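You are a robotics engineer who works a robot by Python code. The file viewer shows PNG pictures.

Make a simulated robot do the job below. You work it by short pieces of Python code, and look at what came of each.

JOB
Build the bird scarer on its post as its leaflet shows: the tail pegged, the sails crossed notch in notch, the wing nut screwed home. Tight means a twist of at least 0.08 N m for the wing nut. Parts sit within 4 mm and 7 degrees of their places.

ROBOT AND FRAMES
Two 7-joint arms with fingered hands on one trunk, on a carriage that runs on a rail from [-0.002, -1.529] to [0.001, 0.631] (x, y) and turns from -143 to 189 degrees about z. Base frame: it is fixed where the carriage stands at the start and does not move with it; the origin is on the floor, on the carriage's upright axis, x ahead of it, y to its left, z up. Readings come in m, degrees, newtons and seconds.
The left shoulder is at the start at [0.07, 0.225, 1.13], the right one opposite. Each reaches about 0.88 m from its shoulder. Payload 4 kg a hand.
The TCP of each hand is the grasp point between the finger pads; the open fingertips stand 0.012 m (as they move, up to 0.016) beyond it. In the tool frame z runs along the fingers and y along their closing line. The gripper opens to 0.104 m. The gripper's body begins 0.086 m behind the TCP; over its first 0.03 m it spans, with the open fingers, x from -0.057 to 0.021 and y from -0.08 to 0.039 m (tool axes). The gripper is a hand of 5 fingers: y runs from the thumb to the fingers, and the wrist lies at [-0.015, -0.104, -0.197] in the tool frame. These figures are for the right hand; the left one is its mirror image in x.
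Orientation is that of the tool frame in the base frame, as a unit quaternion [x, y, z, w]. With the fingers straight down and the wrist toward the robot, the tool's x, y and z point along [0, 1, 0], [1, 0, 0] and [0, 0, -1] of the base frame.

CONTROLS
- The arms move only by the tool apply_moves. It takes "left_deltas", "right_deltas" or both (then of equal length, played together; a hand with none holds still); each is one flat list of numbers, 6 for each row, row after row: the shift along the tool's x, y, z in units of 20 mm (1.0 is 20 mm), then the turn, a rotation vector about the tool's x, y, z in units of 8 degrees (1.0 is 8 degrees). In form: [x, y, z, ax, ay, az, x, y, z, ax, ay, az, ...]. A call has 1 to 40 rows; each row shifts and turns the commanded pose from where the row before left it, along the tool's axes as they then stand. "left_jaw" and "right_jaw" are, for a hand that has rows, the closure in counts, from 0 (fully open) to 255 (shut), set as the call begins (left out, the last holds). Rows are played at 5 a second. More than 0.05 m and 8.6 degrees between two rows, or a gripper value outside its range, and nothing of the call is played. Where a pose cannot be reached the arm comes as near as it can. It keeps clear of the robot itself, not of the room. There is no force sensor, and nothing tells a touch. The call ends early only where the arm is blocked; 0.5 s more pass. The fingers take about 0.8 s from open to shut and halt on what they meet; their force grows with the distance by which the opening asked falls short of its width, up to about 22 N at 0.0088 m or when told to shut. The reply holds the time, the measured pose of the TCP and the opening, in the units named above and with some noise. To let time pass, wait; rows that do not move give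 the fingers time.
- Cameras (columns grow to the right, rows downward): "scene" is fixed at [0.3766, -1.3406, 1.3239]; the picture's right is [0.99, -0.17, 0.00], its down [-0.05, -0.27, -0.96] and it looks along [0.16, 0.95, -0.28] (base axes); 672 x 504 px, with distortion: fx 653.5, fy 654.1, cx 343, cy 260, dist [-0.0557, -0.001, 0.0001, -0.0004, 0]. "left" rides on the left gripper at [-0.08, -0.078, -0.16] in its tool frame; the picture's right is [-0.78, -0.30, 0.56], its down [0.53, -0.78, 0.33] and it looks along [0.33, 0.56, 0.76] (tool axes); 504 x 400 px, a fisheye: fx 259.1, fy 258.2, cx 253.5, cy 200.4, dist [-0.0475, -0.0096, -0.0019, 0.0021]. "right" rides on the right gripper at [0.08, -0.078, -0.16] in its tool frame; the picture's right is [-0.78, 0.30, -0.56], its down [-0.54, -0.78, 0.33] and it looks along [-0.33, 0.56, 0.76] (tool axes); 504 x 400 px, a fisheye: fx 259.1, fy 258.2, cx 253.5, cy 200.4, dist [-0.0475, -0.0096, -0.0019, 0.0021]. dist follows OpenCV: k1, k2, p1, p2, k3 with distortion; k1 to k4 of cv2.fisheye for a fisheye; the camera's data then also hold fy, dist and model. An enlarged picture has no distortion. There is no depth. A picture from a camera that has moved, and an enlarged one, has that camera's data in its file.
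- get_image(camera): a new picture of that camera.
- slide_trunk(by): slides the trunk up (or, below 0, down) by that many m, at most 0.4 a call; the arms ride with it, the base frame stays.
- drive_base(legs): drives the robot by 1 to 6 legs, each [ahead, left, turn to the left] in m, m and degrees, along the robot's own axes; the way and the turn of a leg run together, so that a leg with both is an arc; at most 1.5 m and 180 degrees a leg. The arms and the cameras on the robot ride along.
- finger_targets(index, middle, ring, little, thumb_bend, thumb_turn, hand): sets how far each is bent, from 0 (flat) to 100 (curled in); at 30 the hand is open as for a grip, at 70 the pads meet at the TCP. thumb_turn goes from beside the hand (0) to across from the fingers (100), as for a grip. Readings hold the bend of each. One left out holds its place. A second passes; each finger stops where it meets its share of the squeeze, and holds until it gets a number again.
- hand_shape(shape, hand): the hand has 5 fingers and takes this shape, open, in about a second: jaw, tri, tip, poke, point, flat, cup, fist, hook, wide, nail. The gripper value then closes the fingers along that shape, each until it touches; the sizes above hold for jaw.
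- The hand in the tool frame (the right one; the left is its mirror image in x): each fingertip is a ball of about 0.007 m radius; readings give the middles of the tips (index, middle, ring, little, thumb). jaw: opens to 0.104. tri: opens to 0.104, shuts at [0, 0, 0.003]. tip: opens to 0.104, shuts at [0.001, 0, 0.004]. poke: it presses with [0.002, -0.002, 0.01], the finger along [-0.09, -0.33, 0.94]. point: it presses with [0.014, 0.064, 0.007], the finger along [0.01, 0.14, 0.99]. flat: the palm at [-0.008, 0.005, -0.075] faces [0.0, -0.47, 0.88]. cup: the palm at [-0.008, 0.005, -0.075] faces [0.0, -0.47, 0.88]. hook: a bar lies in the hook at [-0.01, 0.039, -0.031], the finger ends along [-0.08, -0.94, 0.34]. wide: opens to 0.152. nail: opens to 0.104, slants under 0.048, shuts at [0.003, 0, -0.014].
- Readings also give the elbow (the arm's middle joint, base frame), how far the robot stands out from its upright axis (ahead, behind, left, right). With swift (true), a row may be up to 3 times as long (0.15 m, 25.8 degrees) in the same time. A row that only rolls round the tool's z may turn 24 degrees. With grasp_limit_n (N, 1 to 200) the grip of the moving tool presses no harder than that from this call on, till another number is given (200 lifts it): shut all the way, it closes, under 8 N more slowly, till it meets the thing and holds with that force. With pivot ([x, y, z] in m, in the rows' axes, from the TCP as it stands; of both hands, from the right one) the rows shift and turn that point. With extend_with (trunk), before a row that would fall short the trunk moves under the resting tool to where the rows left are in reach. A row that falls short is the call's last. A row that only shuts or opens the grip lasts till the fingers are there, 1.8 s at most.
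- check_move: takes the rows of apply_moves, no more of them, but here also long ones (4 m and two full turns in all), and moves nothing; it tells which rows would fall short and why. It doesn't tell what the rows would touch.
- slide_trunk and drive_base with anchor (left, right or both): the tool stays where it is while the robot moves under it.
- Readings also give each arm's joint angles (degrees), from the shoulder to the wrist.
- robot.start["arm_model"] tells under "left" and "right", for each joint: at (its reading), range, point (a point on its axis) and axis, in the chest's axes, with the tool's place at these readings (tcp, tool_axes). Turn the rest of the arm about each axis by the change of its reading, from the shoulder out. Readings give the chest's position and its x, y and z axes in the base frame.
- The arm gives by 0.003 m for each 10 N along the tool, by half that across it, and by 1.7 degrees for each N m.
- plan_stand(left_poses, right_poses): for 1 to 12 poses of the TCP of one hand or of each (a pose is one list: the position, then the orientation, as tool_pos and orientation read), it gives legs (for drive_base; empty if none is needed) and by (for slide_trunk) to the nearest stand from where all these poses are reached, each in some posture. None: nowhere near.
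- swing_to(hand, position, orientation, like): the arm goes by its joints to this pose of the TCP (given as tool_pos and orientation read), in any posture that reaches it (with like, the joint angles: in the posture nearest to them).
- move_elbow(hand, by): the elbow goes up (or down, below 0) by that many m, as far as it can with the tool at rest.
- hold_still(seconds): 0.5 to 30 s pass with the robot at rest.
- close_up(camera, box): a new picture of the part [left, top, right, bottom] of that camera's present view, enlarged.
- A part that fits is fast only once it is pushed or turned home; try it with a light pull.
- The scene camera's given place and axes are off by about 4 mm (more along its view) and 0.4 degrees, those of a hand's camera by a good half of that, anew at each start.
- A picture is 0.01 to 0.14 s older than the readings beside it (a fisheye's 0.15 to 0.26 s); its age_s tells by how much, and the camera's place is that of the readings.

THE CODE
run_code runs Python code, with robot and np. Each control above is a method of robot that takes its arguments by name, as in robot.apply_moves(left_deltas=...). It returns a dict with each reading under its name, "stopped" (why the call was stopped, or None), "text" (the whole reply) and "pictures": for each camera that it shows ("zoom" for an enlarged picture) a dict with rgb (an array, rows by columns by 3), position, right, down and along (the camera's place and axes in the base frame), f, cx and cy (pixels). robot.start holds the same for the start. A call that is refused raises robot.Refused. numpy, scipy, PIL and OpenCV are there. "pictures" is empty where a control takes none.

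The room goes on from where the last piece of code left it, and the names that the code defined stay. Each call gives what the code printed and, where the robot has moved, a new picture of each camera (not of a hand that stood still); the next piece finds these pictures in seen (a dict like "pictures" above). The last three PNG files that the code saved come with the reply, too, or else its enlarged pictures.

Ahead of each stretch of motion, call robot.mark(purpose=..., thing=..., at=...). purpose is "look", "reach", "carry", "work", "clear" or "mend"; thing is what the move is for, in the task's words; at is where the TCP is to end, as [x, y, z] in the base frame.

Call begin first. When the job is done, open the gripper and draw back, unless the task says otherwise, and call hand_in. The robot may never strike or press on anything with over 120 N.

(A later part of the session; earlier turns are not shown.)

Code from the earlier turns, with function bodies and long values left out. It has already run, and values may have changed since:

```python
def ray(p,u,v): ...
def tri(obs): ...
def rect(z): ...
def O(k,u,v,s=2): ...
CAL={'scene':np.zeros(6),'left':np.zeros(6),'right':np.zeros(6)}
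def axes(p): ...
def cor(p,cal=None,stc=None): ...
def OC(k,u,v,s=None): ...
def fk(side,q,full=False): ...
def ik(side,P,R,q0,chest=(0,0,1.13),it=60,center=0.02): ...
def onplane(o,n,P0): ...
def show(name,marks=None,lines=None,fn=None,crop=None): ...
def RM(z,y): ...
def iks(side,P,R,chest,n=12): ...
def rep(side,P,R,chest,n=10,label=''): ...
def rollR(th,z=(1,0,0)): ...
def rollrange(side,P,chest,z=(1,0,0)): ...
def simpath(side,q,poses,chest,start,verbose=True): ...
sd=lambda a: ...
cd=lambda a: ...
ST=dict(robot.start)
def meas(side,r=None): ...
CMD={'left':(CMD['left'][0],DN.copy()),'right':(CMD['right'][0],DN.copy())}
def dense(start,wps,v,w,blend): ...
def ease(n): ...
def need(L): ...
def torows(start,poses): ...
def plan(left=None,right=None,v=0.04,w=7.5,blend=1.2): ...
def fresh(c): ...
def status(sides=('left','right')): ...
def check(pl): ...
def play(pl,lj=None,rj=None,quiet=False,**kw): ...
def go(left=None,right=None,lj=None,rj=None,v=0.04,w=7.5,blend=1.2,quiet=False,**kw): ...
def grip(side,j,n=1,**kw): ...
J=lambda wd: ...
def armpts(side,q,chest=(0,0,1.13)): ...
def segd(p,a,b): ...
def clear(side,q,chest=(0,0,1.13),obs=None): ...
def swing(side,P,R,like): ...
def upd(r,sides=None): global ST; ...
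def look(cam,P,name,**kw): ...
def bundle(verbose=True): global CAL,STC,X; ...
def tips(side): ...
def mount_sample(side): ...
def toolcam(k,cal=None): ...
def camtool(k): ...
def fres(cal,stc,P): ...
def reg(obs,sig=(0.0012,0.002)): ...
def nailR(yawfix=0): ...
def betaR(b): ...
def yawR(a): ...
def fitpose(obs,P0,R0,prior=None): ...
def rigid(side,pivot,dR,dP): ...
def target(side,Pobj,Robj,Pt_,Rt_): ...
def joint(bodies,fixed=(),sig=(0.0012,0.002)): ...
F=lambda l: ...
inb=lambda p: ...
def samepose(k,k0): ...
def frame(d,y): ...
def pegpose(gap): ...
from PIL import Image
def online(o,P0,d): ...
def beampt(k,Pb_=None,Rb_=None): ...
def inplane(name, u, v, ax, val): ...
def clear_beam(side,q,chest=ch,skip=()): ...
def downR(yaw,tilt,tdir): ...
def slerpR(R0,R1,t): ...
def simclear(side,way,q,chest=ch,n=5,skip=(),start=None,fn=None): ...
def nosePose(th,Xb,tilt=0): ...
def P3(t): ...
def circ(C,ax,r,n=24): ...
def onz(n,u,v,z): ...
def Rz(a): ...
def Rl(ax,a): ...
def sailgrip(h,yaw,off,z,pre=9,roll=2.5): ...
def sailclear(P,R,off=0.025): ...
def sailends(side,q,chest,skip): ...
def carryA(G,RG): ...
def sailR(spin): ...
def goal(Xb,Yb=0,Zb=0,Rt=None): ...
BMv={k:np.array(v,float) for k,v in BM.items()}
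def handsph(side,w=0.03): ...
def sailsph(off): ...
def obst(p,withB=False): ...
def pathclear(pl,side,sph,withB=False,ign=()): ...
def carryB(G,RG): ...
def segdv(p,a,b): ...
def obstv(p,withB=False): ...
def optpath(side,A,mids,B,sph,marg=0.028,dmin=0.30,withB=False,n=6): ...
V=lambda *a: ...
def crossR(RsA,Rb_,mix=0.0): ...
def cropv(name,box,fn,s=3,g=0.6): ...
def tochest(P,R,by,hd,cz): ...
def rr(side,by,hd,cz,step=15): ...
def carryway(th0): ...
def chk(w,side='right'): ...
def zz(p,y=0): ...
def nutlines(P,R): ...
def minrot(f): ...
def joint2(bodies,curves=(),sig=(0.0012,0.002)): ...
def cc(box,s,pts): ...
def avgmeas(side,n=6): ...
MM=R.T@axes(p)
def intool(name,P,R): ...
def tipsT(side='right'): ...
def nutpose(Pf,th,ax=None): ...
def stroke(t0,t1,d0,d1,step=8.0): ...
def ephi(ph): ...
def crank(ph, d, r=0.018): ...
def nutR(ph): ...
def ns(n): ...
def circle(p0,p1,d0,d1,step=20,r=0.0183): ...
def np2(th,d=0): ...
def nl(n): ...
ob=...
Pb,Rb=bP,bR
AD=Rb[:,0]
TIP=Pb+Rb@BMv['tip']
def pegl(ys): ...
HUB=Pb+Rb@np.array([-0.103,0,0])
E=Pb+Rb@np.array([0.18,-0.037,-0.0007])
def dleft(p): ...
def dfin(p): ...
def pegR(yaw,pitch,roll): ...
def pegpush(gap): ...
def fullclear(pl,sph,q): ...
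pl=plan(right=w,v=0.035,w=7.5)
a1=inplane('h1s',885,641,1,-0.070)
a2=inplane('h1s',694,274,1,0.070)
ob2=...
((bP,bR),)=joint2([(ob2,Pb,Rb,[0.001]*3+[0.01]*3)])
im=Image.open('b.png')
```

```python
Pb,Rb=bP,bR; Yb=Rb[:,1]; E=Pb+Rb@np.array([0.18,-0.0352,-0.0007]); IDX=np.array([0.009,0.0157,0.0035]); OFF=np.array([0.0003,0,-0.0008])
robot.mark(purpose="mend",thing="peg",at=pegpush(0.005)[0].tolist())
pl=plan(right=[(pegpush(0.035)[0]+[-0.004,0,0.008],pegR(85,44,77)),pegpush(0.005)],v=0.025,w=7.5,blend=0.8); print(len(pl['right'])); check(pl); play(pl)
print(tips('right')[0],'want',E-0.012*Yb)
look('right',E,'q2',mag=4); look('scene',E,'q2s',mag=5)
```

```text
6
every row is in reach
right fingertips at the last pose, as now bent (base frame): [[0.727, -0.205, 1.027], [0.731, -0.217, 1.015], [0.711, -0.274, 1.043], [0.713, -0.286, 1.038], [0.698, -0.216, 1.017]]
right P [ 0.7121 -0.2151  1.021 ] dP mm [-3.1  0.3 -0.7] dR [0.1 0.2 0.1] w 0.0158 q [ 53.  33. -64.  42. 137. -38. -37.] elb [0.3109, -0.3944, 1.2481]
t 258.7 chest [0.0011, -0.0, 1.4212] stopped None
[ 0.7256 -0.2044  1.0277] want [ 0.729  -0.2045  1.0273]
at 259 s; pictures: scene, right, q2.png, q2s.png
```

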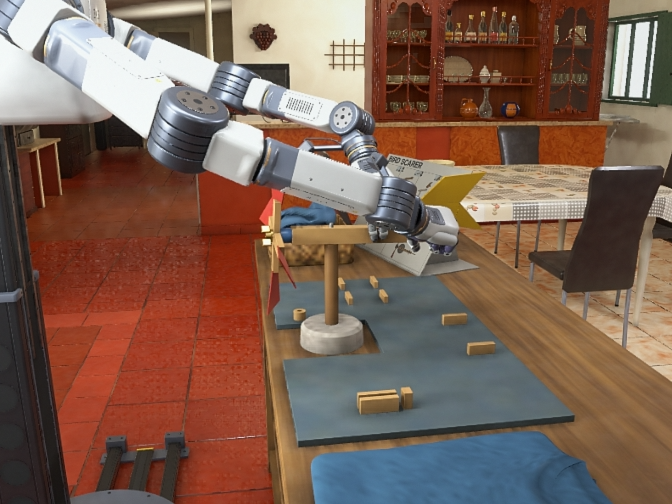

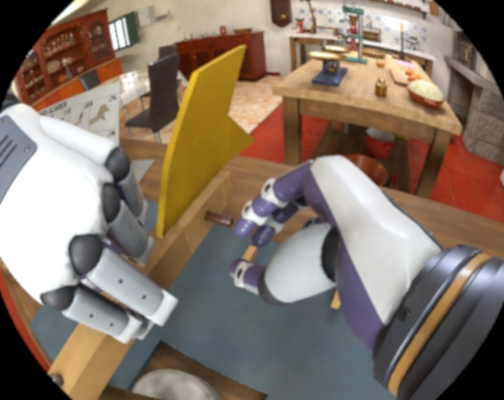

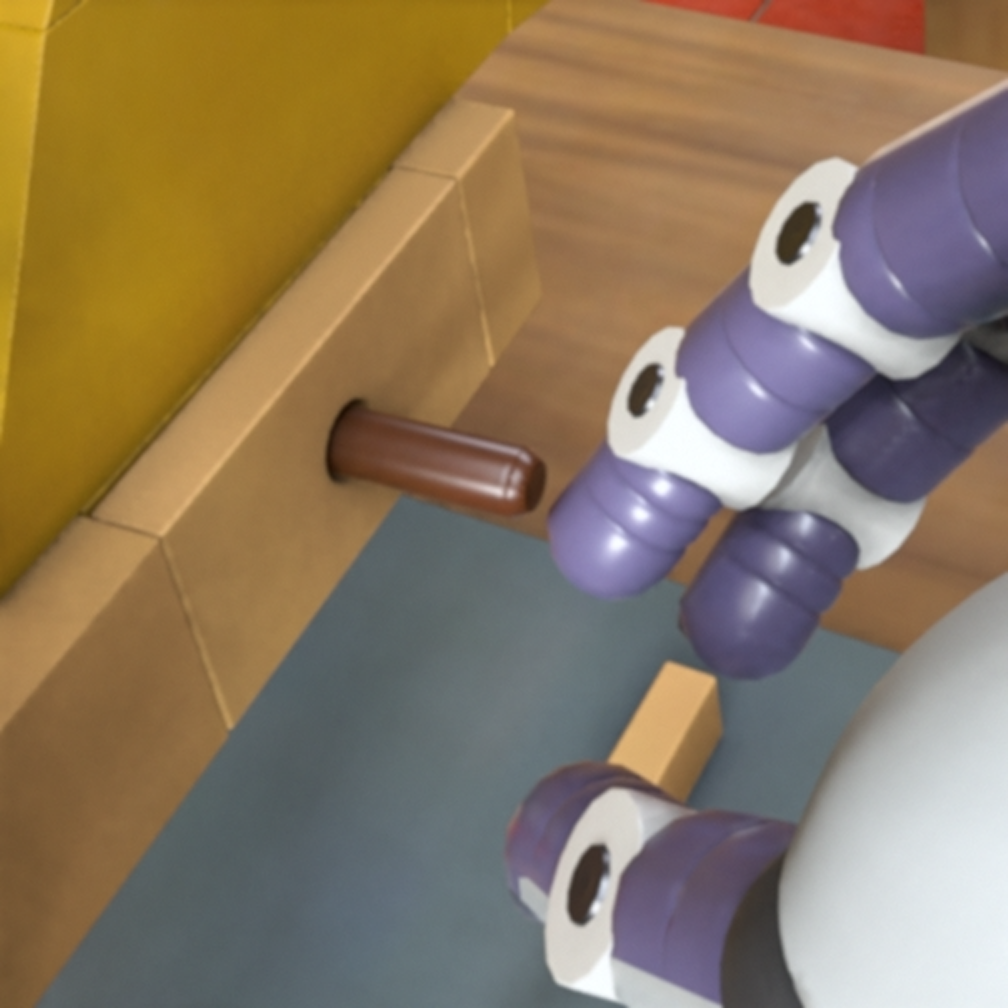

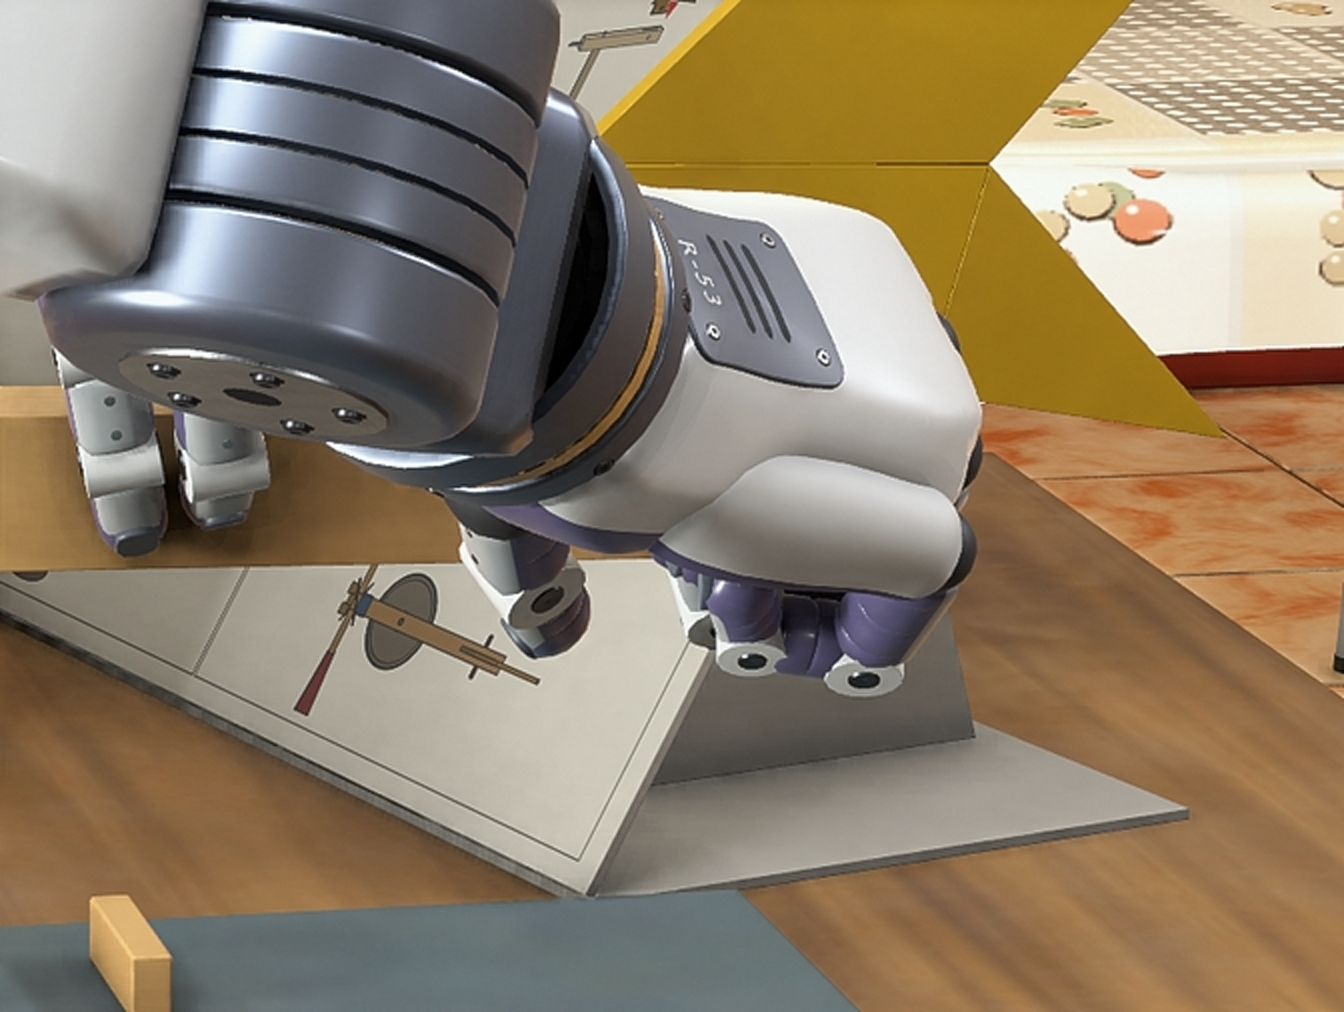

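```python
ob3=ob[:10]+[('q2',163,539,BMv['s0t']),('q2',232,729,BMv['s0b']),('q2',458,179,BMv['s1t']),('q2',493,365,BMv['s1b']),('q2',514,111,BMv['ent']),('q2',541,297,BMv['enb']),('q2',349,441,BMv['side'])]
((cP,cR),)=joint2([(ob3,Pb,Rb,[0.0003]*3+[0.003]*3)])
c,u,v=OC('q2',607,542); d=ray(c,u,v); dist=np.linalg.norm(np.array([0.08,-0.078,-0.16])+MM@CAL['right'][:3]-tipsT()[0])
B=c['position']+d*dist; print('ball in beam frame',cR.T@(B-cP),'by reading',Rb.T@(tips('right')[0]-Pb))
print('peg end',inplane('q2',533,483,0,0.18),inplane('q2',533,483,2,-0.0007))
```

```text
res 0 q2 (493, 365) [-1.6  3.7]
pose [ 0.5466 -0.1688  1.0346] [0.46 2.   3.69]
   right124 [-0.9 -1.1 -2. ] [-0.06  0.03  0.1 ]
ball in beam frame [ 0.1753 -0.046   0.0006] by reading [ 0.1766 -0.0469 -0.0004]
peg end [ 0.18   -0.0349  0.0012] [ 0.1816 -0.0338 -0.0007]
at 259 s; pictures: none, as the robot has not moved
```

```python
P0,R0=CMD['right']
rows=[(P0+Rb@np.array([x,y,-0.0002]),R0) for x,y in ((0.002,0.0005),(0.004,0.002),(0.0043,0.0045),(0.0043,0.007),(0.0043,0.0092),(0.0043,0.0108))]
robot.mark(purpose="work",thing="peg",at=rows[-1][0].tolist())
play({'right':rows})
look('right',E,'q3',mag=4); look('left',Pb+Rb@np.array([0.18,0.025,0]),'q3l',mag=5)
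```

```text
right P [ 0.7176 -0.2041  1.0205] dP mm [-1.2  0.2 -1. ] dR [0.1 0.2 0.1] w 0.0158 q [ 53.  31. -64.  41. 136. -37. -36.] elb [0.3168, -0.3882, 1.2481]
t 260.1 chest [0.001, 0.0001, 1.4212] stopped None
at 260 s; pictures: scene, right, q3.png, q3l.png
```

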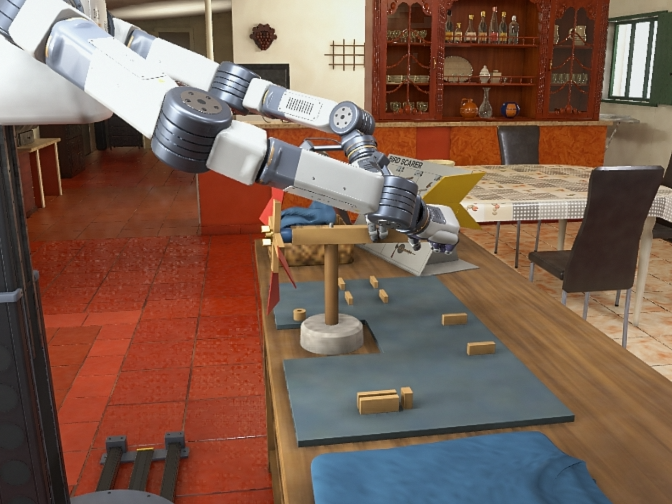

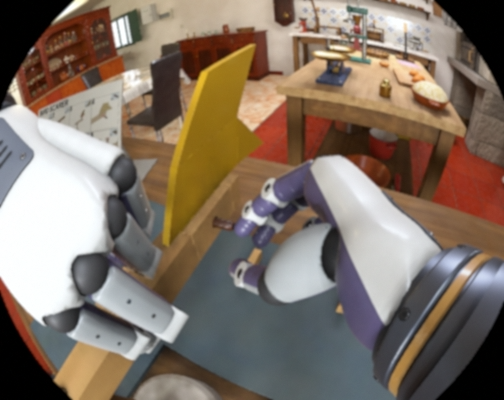

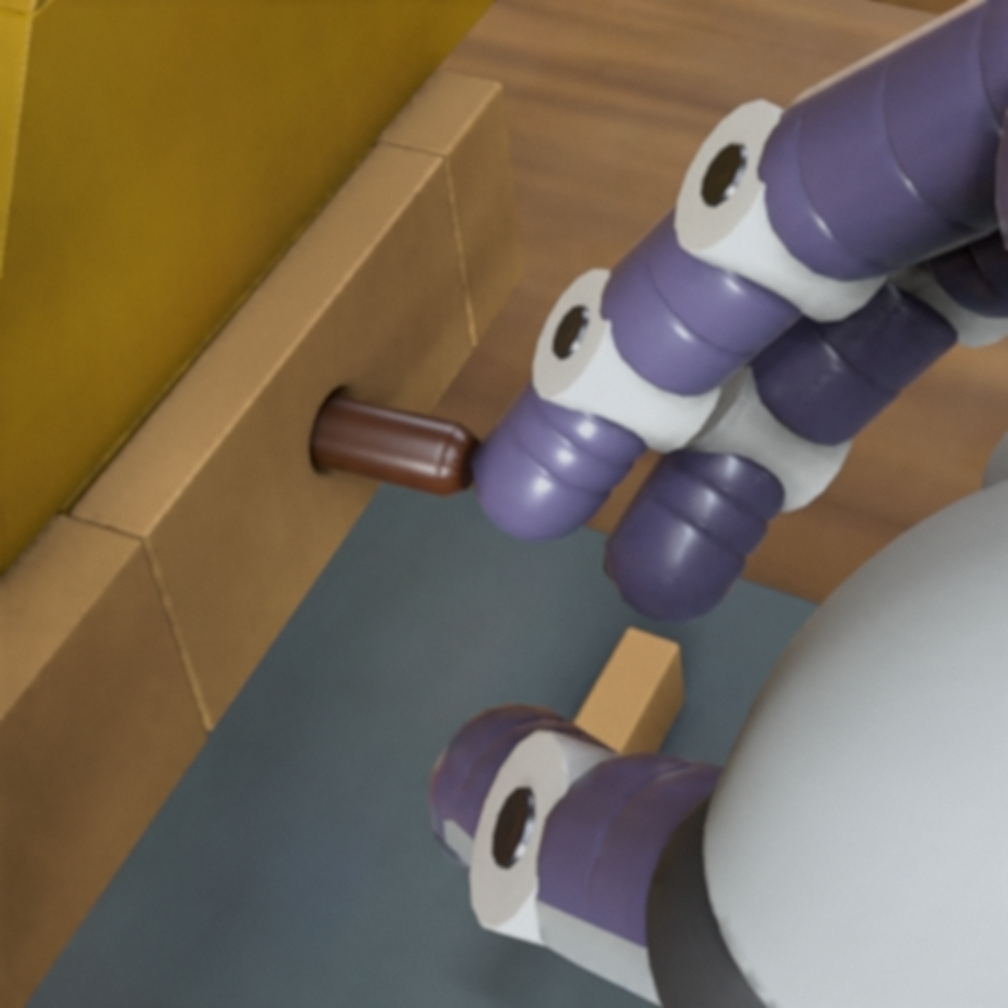

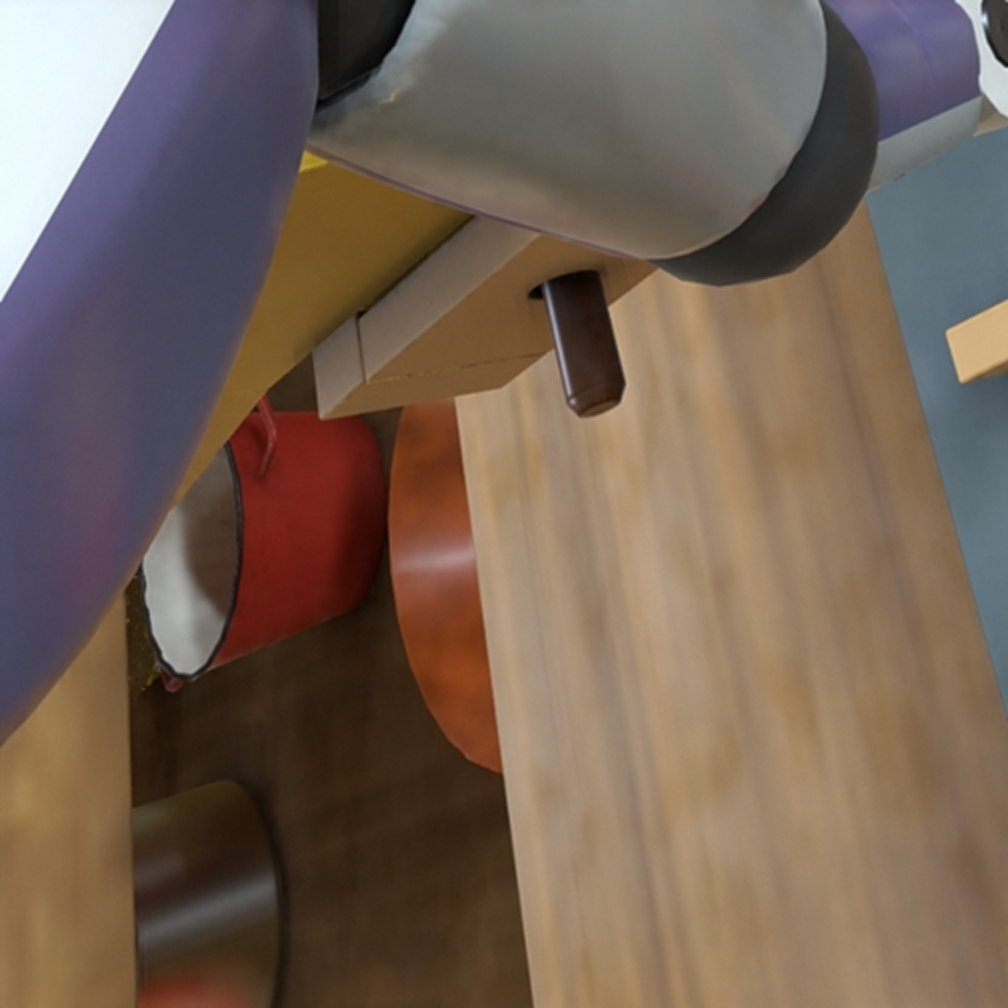

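```python
RS=pegR(80,42,78)
def sailpush(y): return (Pb+Rb@np.array([-0.103,y,0.055])-RS@IDX-OFF,RS)
P0,R0=CMD['right']
w=[(P0+np.array([0.0,-0.045,0.012]),R0),(np.array([0.63,-0.285,1.09]),R0),(np.array([0.50,-0.275,1.12]),RS),(sailpush(-0.062)[0]+[0,0,0.008],RS),sailpush(-0.037)]
pl=plan(right=w,v=0.03,w=7.5,blend=1.0); print(len(pl['right']))
fullclear(pl,handsph('right',0.016),np.array(ST['right_joint angles'])); check(pl)
P,R=sailpush(-0.018)
for l,r in handsph('right',0.016): print((Rb.T@(P+R@l-Pb)).round(3),r)
```

```text
15
[ 0.719 -0.22   1.026] [ 50  30 -50  40 121 -43 -33] 0.0 fore 0.077 hand 0.023 beam left 0.044 wr 0.635
[ 0.713 -0.243  1.035] [ 47  31 -40  41 113 -47 -31] 0.0 fore 0.085 hand 0.047 beam left 0.054 wr 0.632
[ 0.697 -0.258  1.047] [ 43  34 -35  49 107 -49 -26] 0.0 fore 0.094 hand 0.063 beam left 0.052 wr 0.618
[ 0.674 -0.267  1.062] [ 38  37 -30  59 103 -49 -20] 0.0 fore 0.104 hand 0.075 beam left 0.047 wr 0.595
[ 0.651 -0.276  1.076] [ 33  41 -26  67 101 -50 -15] 0.0 fore 0.117 hand 0.088 beam left 0.045 wr 0.573
[ 0.627 -0.282  1.088] [ 27  44 -22  75  99 -50 -11] 0.0 fore 0.126 hand 0.097 beam left 0.045 wr 0.549
[ 0.6   -0.283  1.097] [ 21  46 -18  83  97 -48  -5] 0.0 fore 0.13 hand 0.098 A left 0.049 wr 0.52
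[ 0.572 -0.281  1.103] [ 13  49 -13  91  95 -44   0] 0.0 fore 0.13 hand 0.08 A left 0.049 wr 0.49
[ 0.544 -0.278  1.11 ] [  5  52  -9  99  93 -41   6] 0.0 fore 0.134 hand 0.066 A left 0.058 wr 0.46
[ 0.517 -0.276  1.115] [ -3  54  -5 106  91 -38  11] 0.0 fore 0.141 hand 0.058 A left 0.074 wr 0.43
[ 0.49  -0.269  1.114] [-11  54   0 111  89 -35  14] 0.0 fore 0.145 hand 0.049 A left 0.09 wr 0.406
[ 0.465 -0.259  1.107] [-17  54   2 115  86 -33  15] 0.0 fore 0.147 hand 0.034 A left 0.104 wr 0.387
[ 0.444 -0.245  1.097] [-22  52   3 119  82 -31  16] 0.0 fore 0.146 hand 0.022 A left 0.116 wr 0.371
[ 0.433 -0.232  1.09 ] [-23  50   2 121  78 -31  18] 0.0 fore 0.144 hand 0.019 A left 0.122 wr 0.362
[ 0.433 -0.221  1.087] [-22  49   1 121  75 -31  20] 0.0 fore 0.139 hand 0.014 B left 0.121 wr 0.359
every row is in reach
right fingertips at the last pose, as now bent (base frame): [[0.446, -0.213, 1.093], [0.447, -0.225, 1.08], [0.419, -0.279, 1.105], [0.419, -0.292, 1.1], [0.416, -0.219, 1.082]]
[-0.103 -0.018  0.056] 0.009
[-0.102 -0.03   0.043] 0.009
[-0.093 -0.033  0.071] 0.011
[-0.092 -0.045  0.058] 0.011
[-0.092 -0.051  0.089] 0.012
[-0.091 -0.063  0.076] 0.012
[-0.107 -0.085  0.12 ] 0.016
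[-0.106 -0.106  0.1  ] 0.016
[-0.115 -0.126  0.084] 0.014
[-0.11  -0.076  0.057] 0.012
[-0.111 -0.094  0.053] 0.012
[-0.134 -0.022  0.044] 0.009
[-0.151 -0.038  0.058] 0.012
[-0.166 -0.072  0.089] 0.018
[-0.173 -0.124  0.121] 0.042
[-0.258 -0.167  0.15 ] 0.055
[-0.242 -0.08   0.208] 0.028
at 260 s; pictures: scene
```

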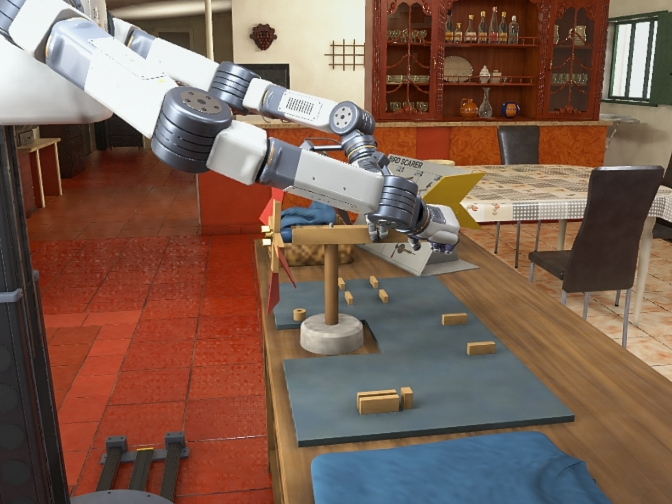

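```python
robot.mark(purpose="mend",thing="sails",at=sailpush(-0.037)[0].tolist())
play(pl)
Pq=Pb+Rb@np.array([-0.103,-0.02,0.045])
look('right',Pq,'u1',mag=2.5); look('scene',Pq,'u1s',mag=4)
```

```text
right P [ 0.4338 -0.2199  1.0842] dP mm [ 1.2  0.8 -2.8] dR [ 0.3 -0.   0. ] w 0.0158 q [  7.  79. -47. 121. 140.   5. -27.] elb [0.0932, -0.5567, 1.3429]
t 263.7 chest [0.0002, -0.0002, 1.4186] stopped None
at 264 s; pictures: scene, right, u1.png, u1s.png
```

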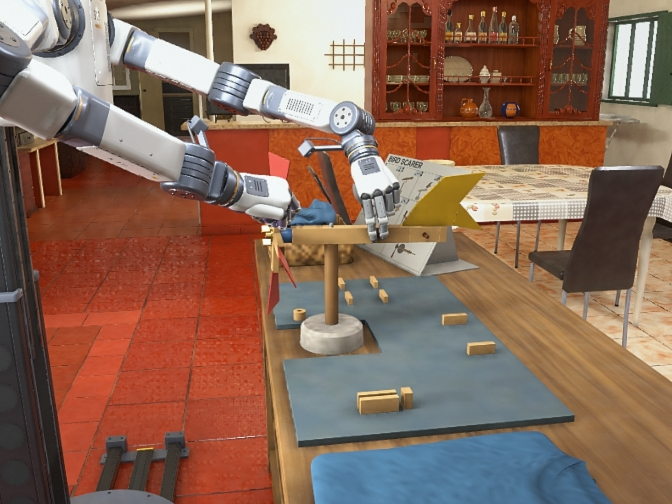

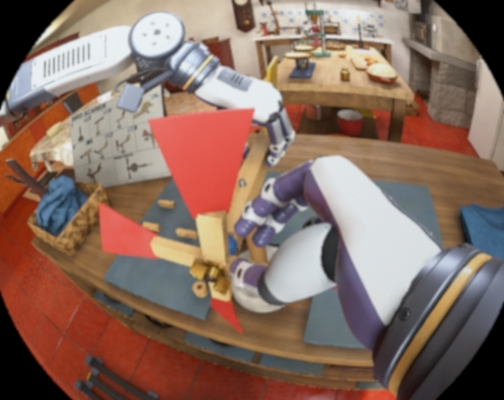

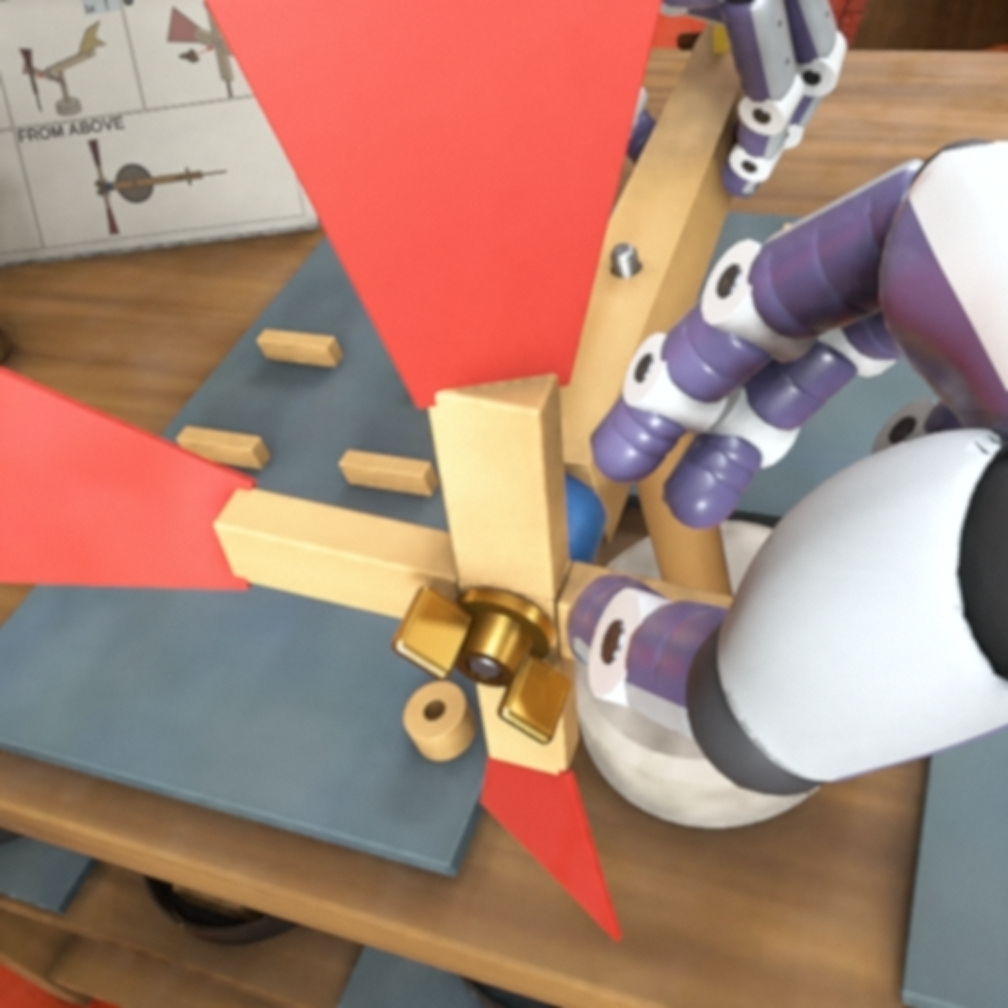

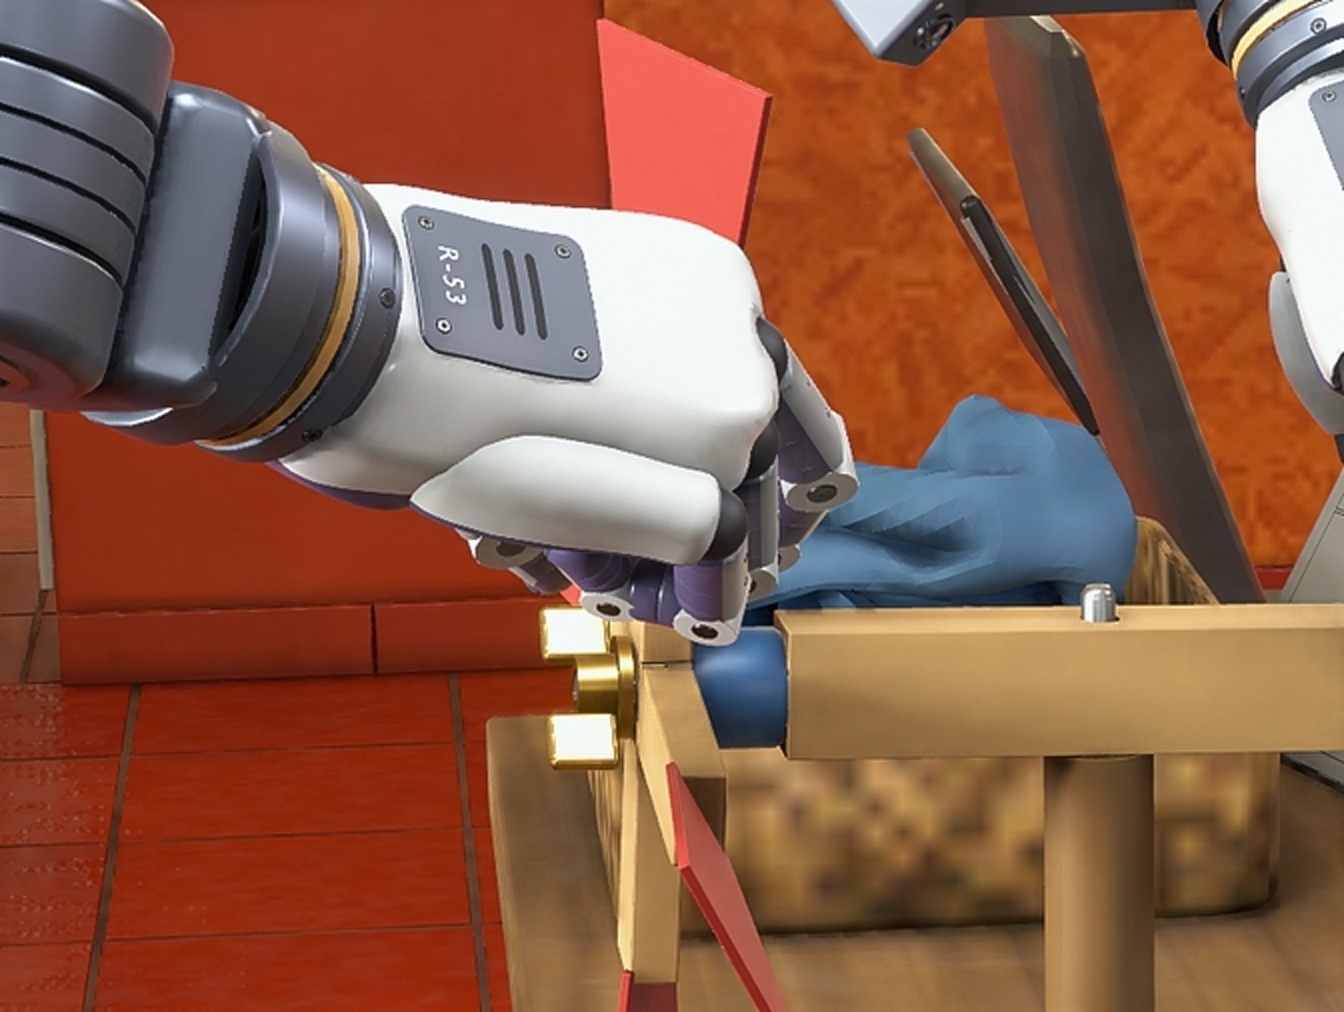

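```python
P0,R0=CMD['right']
rows=[(P0+Rb@np.array([0,y,0.001]),R0) for y in (0.003,0.0065,0.009,0.0115,0.0138,0.0155,0.0165)]
robot.mark(purpose="work",thing="sails",at=rows[-1][0].tolist())
play({'right':rows})
look('right',Pq,'u2',mag=2.5); look('scene',Pq,'u2s',mag=4)
```

```text
right P [ 0.431  -0.2047  1.0878] dP mm [-0.6 -0.4 -0.4] dR [0.3 0.1 0. ] w 0.0158 q [ 16.  79. -57. 123. 146.   8. -32.] elb [0.1042, -0.5567, 1.3429]
t 265.8 chest [0.0004, -0.0002, 1.4187] stopped None
at 266 s; pictures: scene, right, u2.png, u2s.png
```

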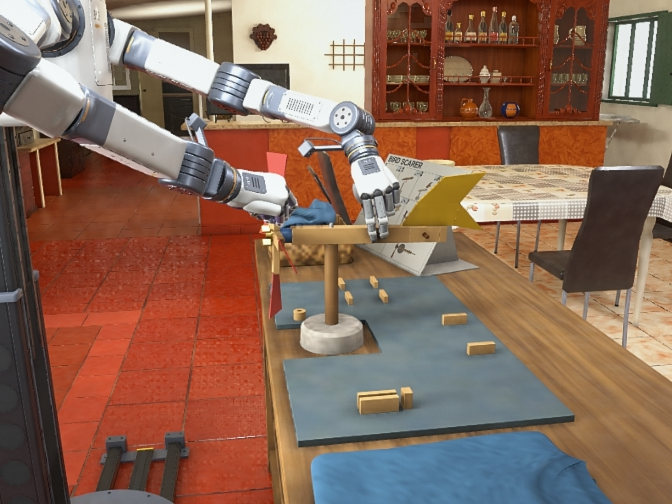

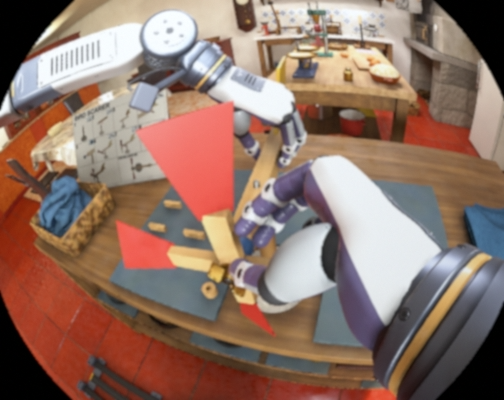

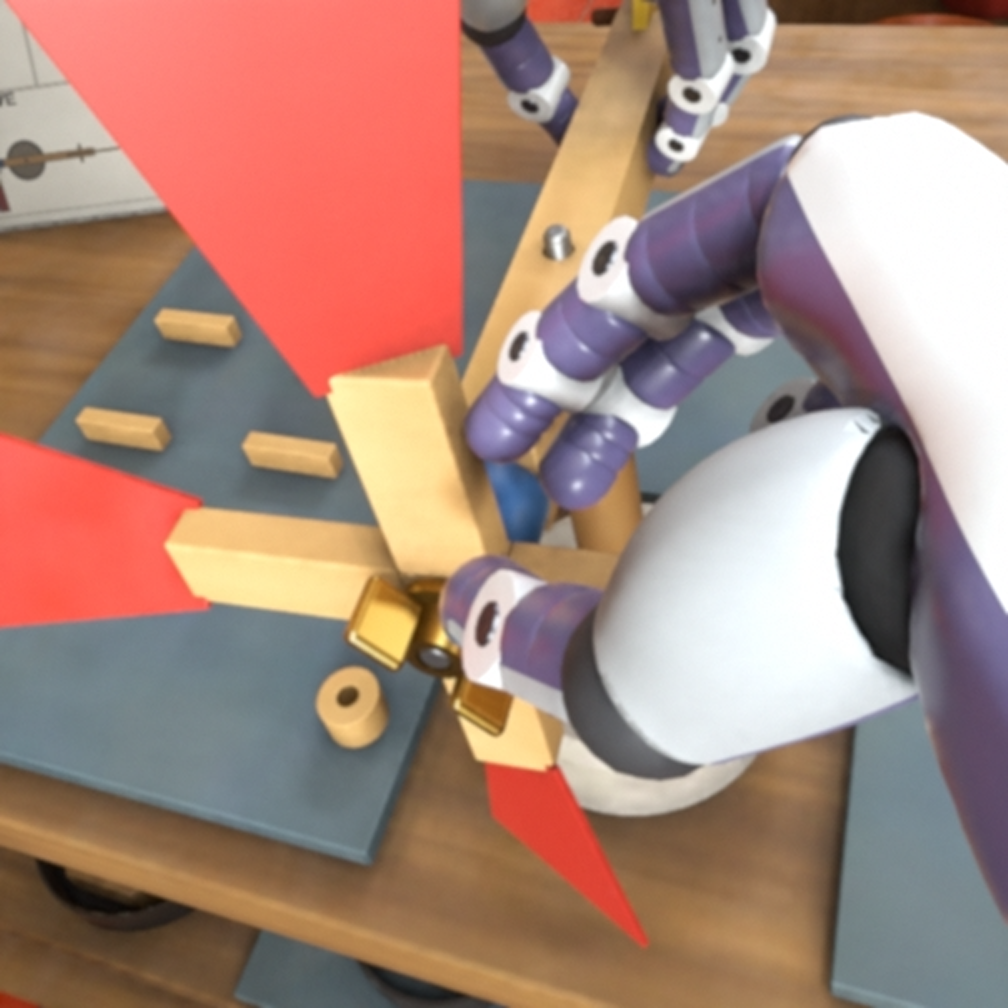

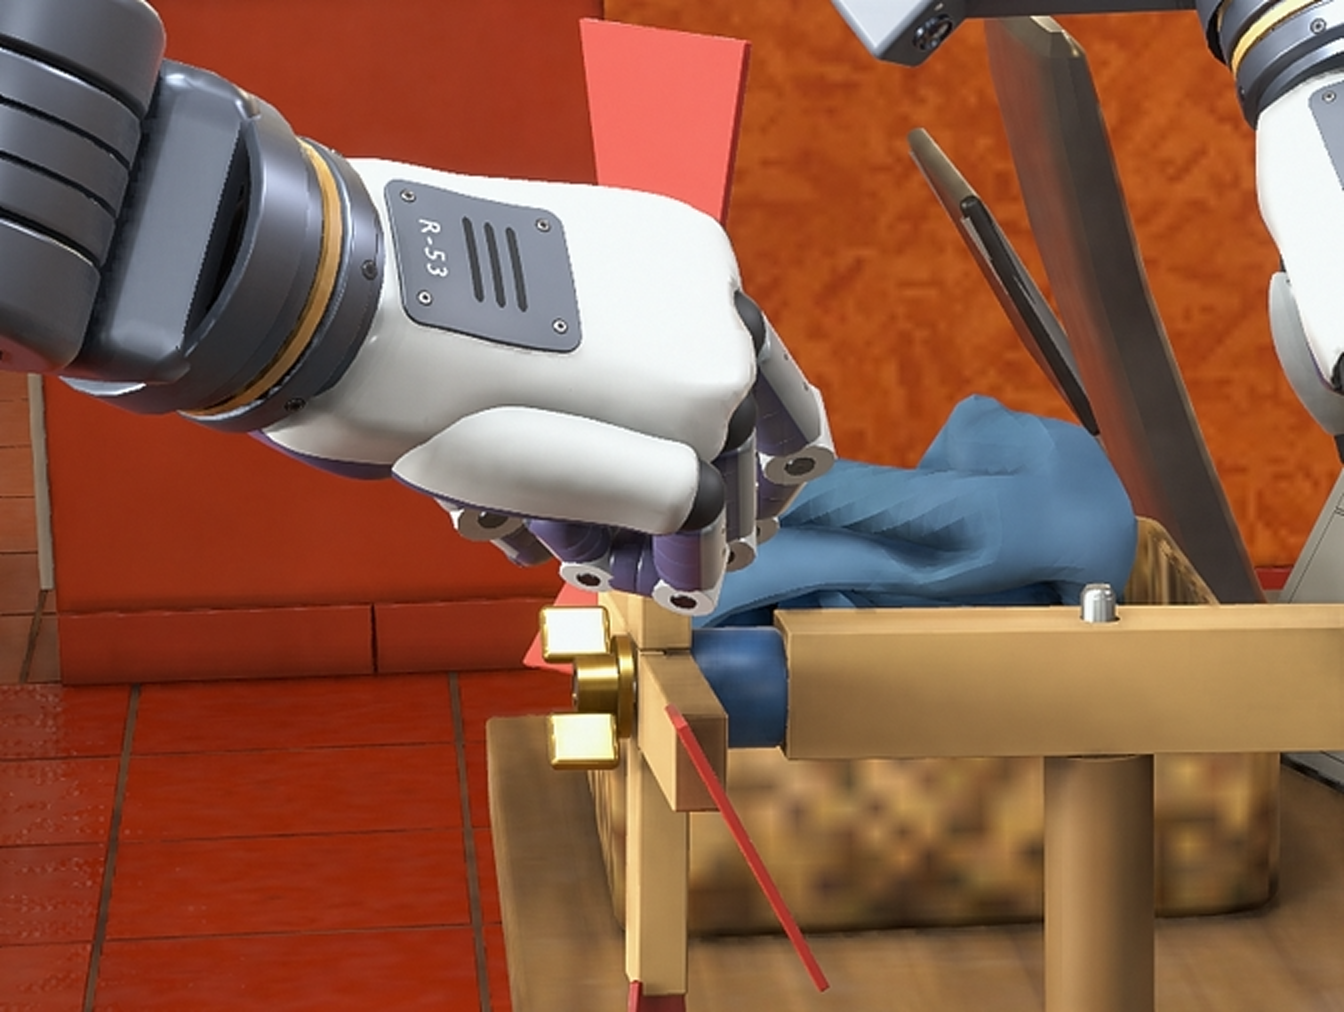

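```python
PR,RR=CMD['right']; PL,RL=CMD['left']
wr=[(PR+np.array([0.002,-0.05,0.015]),RR),(np.array([0.38,-0.37,1.14]),pegR(60,42,72))]
wl=[(PL-0.075*RL[:,2],RL),(np.array([0.565,-0.03,1.19]),RL)]
a=plan(right=wr,v=0.025)['right']; b_=plan(left=wl,v=0.035)['left']
b_=[(PL,RL)]*3+b_; n=max(len(a),len(b_)); a=a+[a[-1]]*(n-len(a)); b_=b_+[b_[-1]]*(n-len(b_))
pl={'left':b_,'right':a}; check(pl)
sl=handsph('left',0.104)
for P,R in b_: print(P.round(3),round(min(dfin(P+R@l)-r for l,r in sl),3),min((round(v-r,3),k) for l,r in sl for k,v in obst(P+R@l,True).items()))
for P,R in a: print(P.round(3),min((round(v-r,3),k) for l,r in handsph('right',0.104) for k,v in obst(P+R@l,True).items()))
```

```text
every row is in reach
left fingertips at the last pose, as now bent (base frame): [[0.557, -0.044, 1.185], [0.575, -0.044, 1.189], [0.576, -0.026, 1.26], [0.586, -0.025, 1.268], [0.565, -0.011, 1.188]]
right fingertips at the last pose, as now bent (base frame): [[0.395, -0.367, 1.147], [0.394, -0.379, 1.134], [0.35, -0.423, 1.158], [0.346, -0.435, 1.153], [0.365, -0.364, 1.134]]
[ 0.631 -0.168  1.035] 0.045 (np.float64(0.023), 'beam')
[ 0.631 -0.168  1.035] 0.045 (np.float64(0.023), 'beam')
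[ 0.631 -0.168  1.035] 0.045 (np.float64(0.023), 'beam')
[ 0.627 -0.168  1.052] 0.06 (np.float64(0.03), 'beam')
[ 0.62  -0.166  1.082] 0.087 (np.float64(0.046), 'beam')
[ 0.612 -0.156  1.107] 0.106 (np.float64(0.058), 'beam')
[ 0.604 -0.138  1.126] 0.12 (np.float64(0.065), 'beam')
[ 0.595 -0.112  1.142] 0.136 (np.float64(0.075), 'beam')
[ 0.585 -0.086  1.157] 0.155 (np.float64(0.079), 'B')
[ 0.576 -0.06   1.172] 0.178 (np.float64(0.077), 'B')
[ 0.569 -0.04   1.184] 0.197 (np.float64(0.081), 'B')
[ 0.565 -0.03   1.19 ] 0.208 (np.float64(0.085), 'B')
[ 0.432 -0.217  1.092] (np.float64(0.024), 'A')
[ 0.432 -0.24   1.099] (np.float64(0.026), 'A')
[ 0.428 -0.262  1.106] (np.float64(0.031), 'A')
[ 0.42  -0.283  1.112] (np.float64(0.045), 'A')
[ 0.411 -0.304  1.119] (np.float64(0.047), 'A')
[ 0.401 -0.325  1.126] (np.float64(0.054), 'A')
[ 0.391 -0.346  1.132] (np.float64(0.068), 'A')
[ 0.384 -0.362  1.137] (np.float64(0.082), 'A')
[ 0.38 -0.37  1.14] (np.float64(0.09), 'A')
[ 0.38 -0.37  1.14] (np.float64(0.09), 'A')
[ 0.38 -0.37  1.14] (np.float64(0.09), 'A')
[ 0.38 -0.37  1.14] (np.float64(0.09), 'A')
at 266 s; pictures: scene
```

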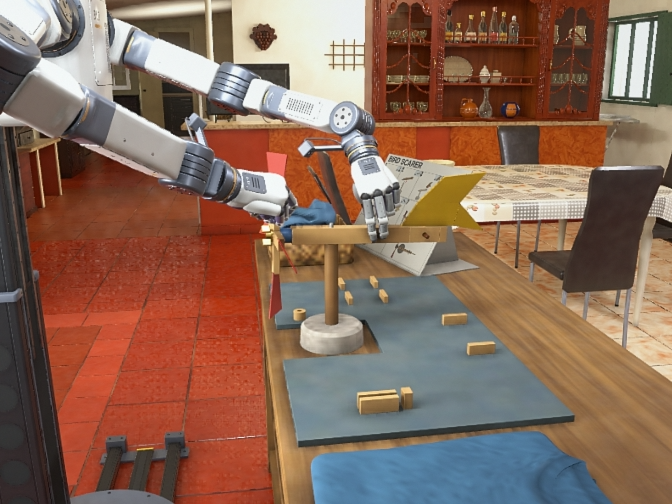

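```python
robot.mark(purpose="clear",thing="bird scarer",at=b_[-1][0].tolist())
play(pl,lj=0,rj=0)
look('scene',(0.60,-0.17,1.0),'f1',mag=2.3)
look('scene',TIP+0.01*AD,'f2',mag=6)
look('scene',(0.72,-0.165,1.03),'f3',mag=5)
```

```text
left P [ 0.5661 -0.0305  1.1908] dP mm [ 1.1 -0.5  0.8] dR [-0.1 -0.2 -0.1] w 0.0966 q [ 78.  25. -80.  91.  86. -57. -31.] elb [0.3776, 0.352, 1.3611]
right P [ 0.3781 -0.3722  1.1381] dP mm [-1.9 -2.2 -1.9] dR [-0.1 -0.   0.3] w 0.0962 q [-64.  53.  40. 124. 113. -16.  -7.] elb [-0.1004, -0.5024, 1.3216]
t 268.9 chest [-0.0007, -0.0004, 1.4219] stopped None
at 271 s; pictures: scene, right, left, f1.png, f2.png, f3.png
```

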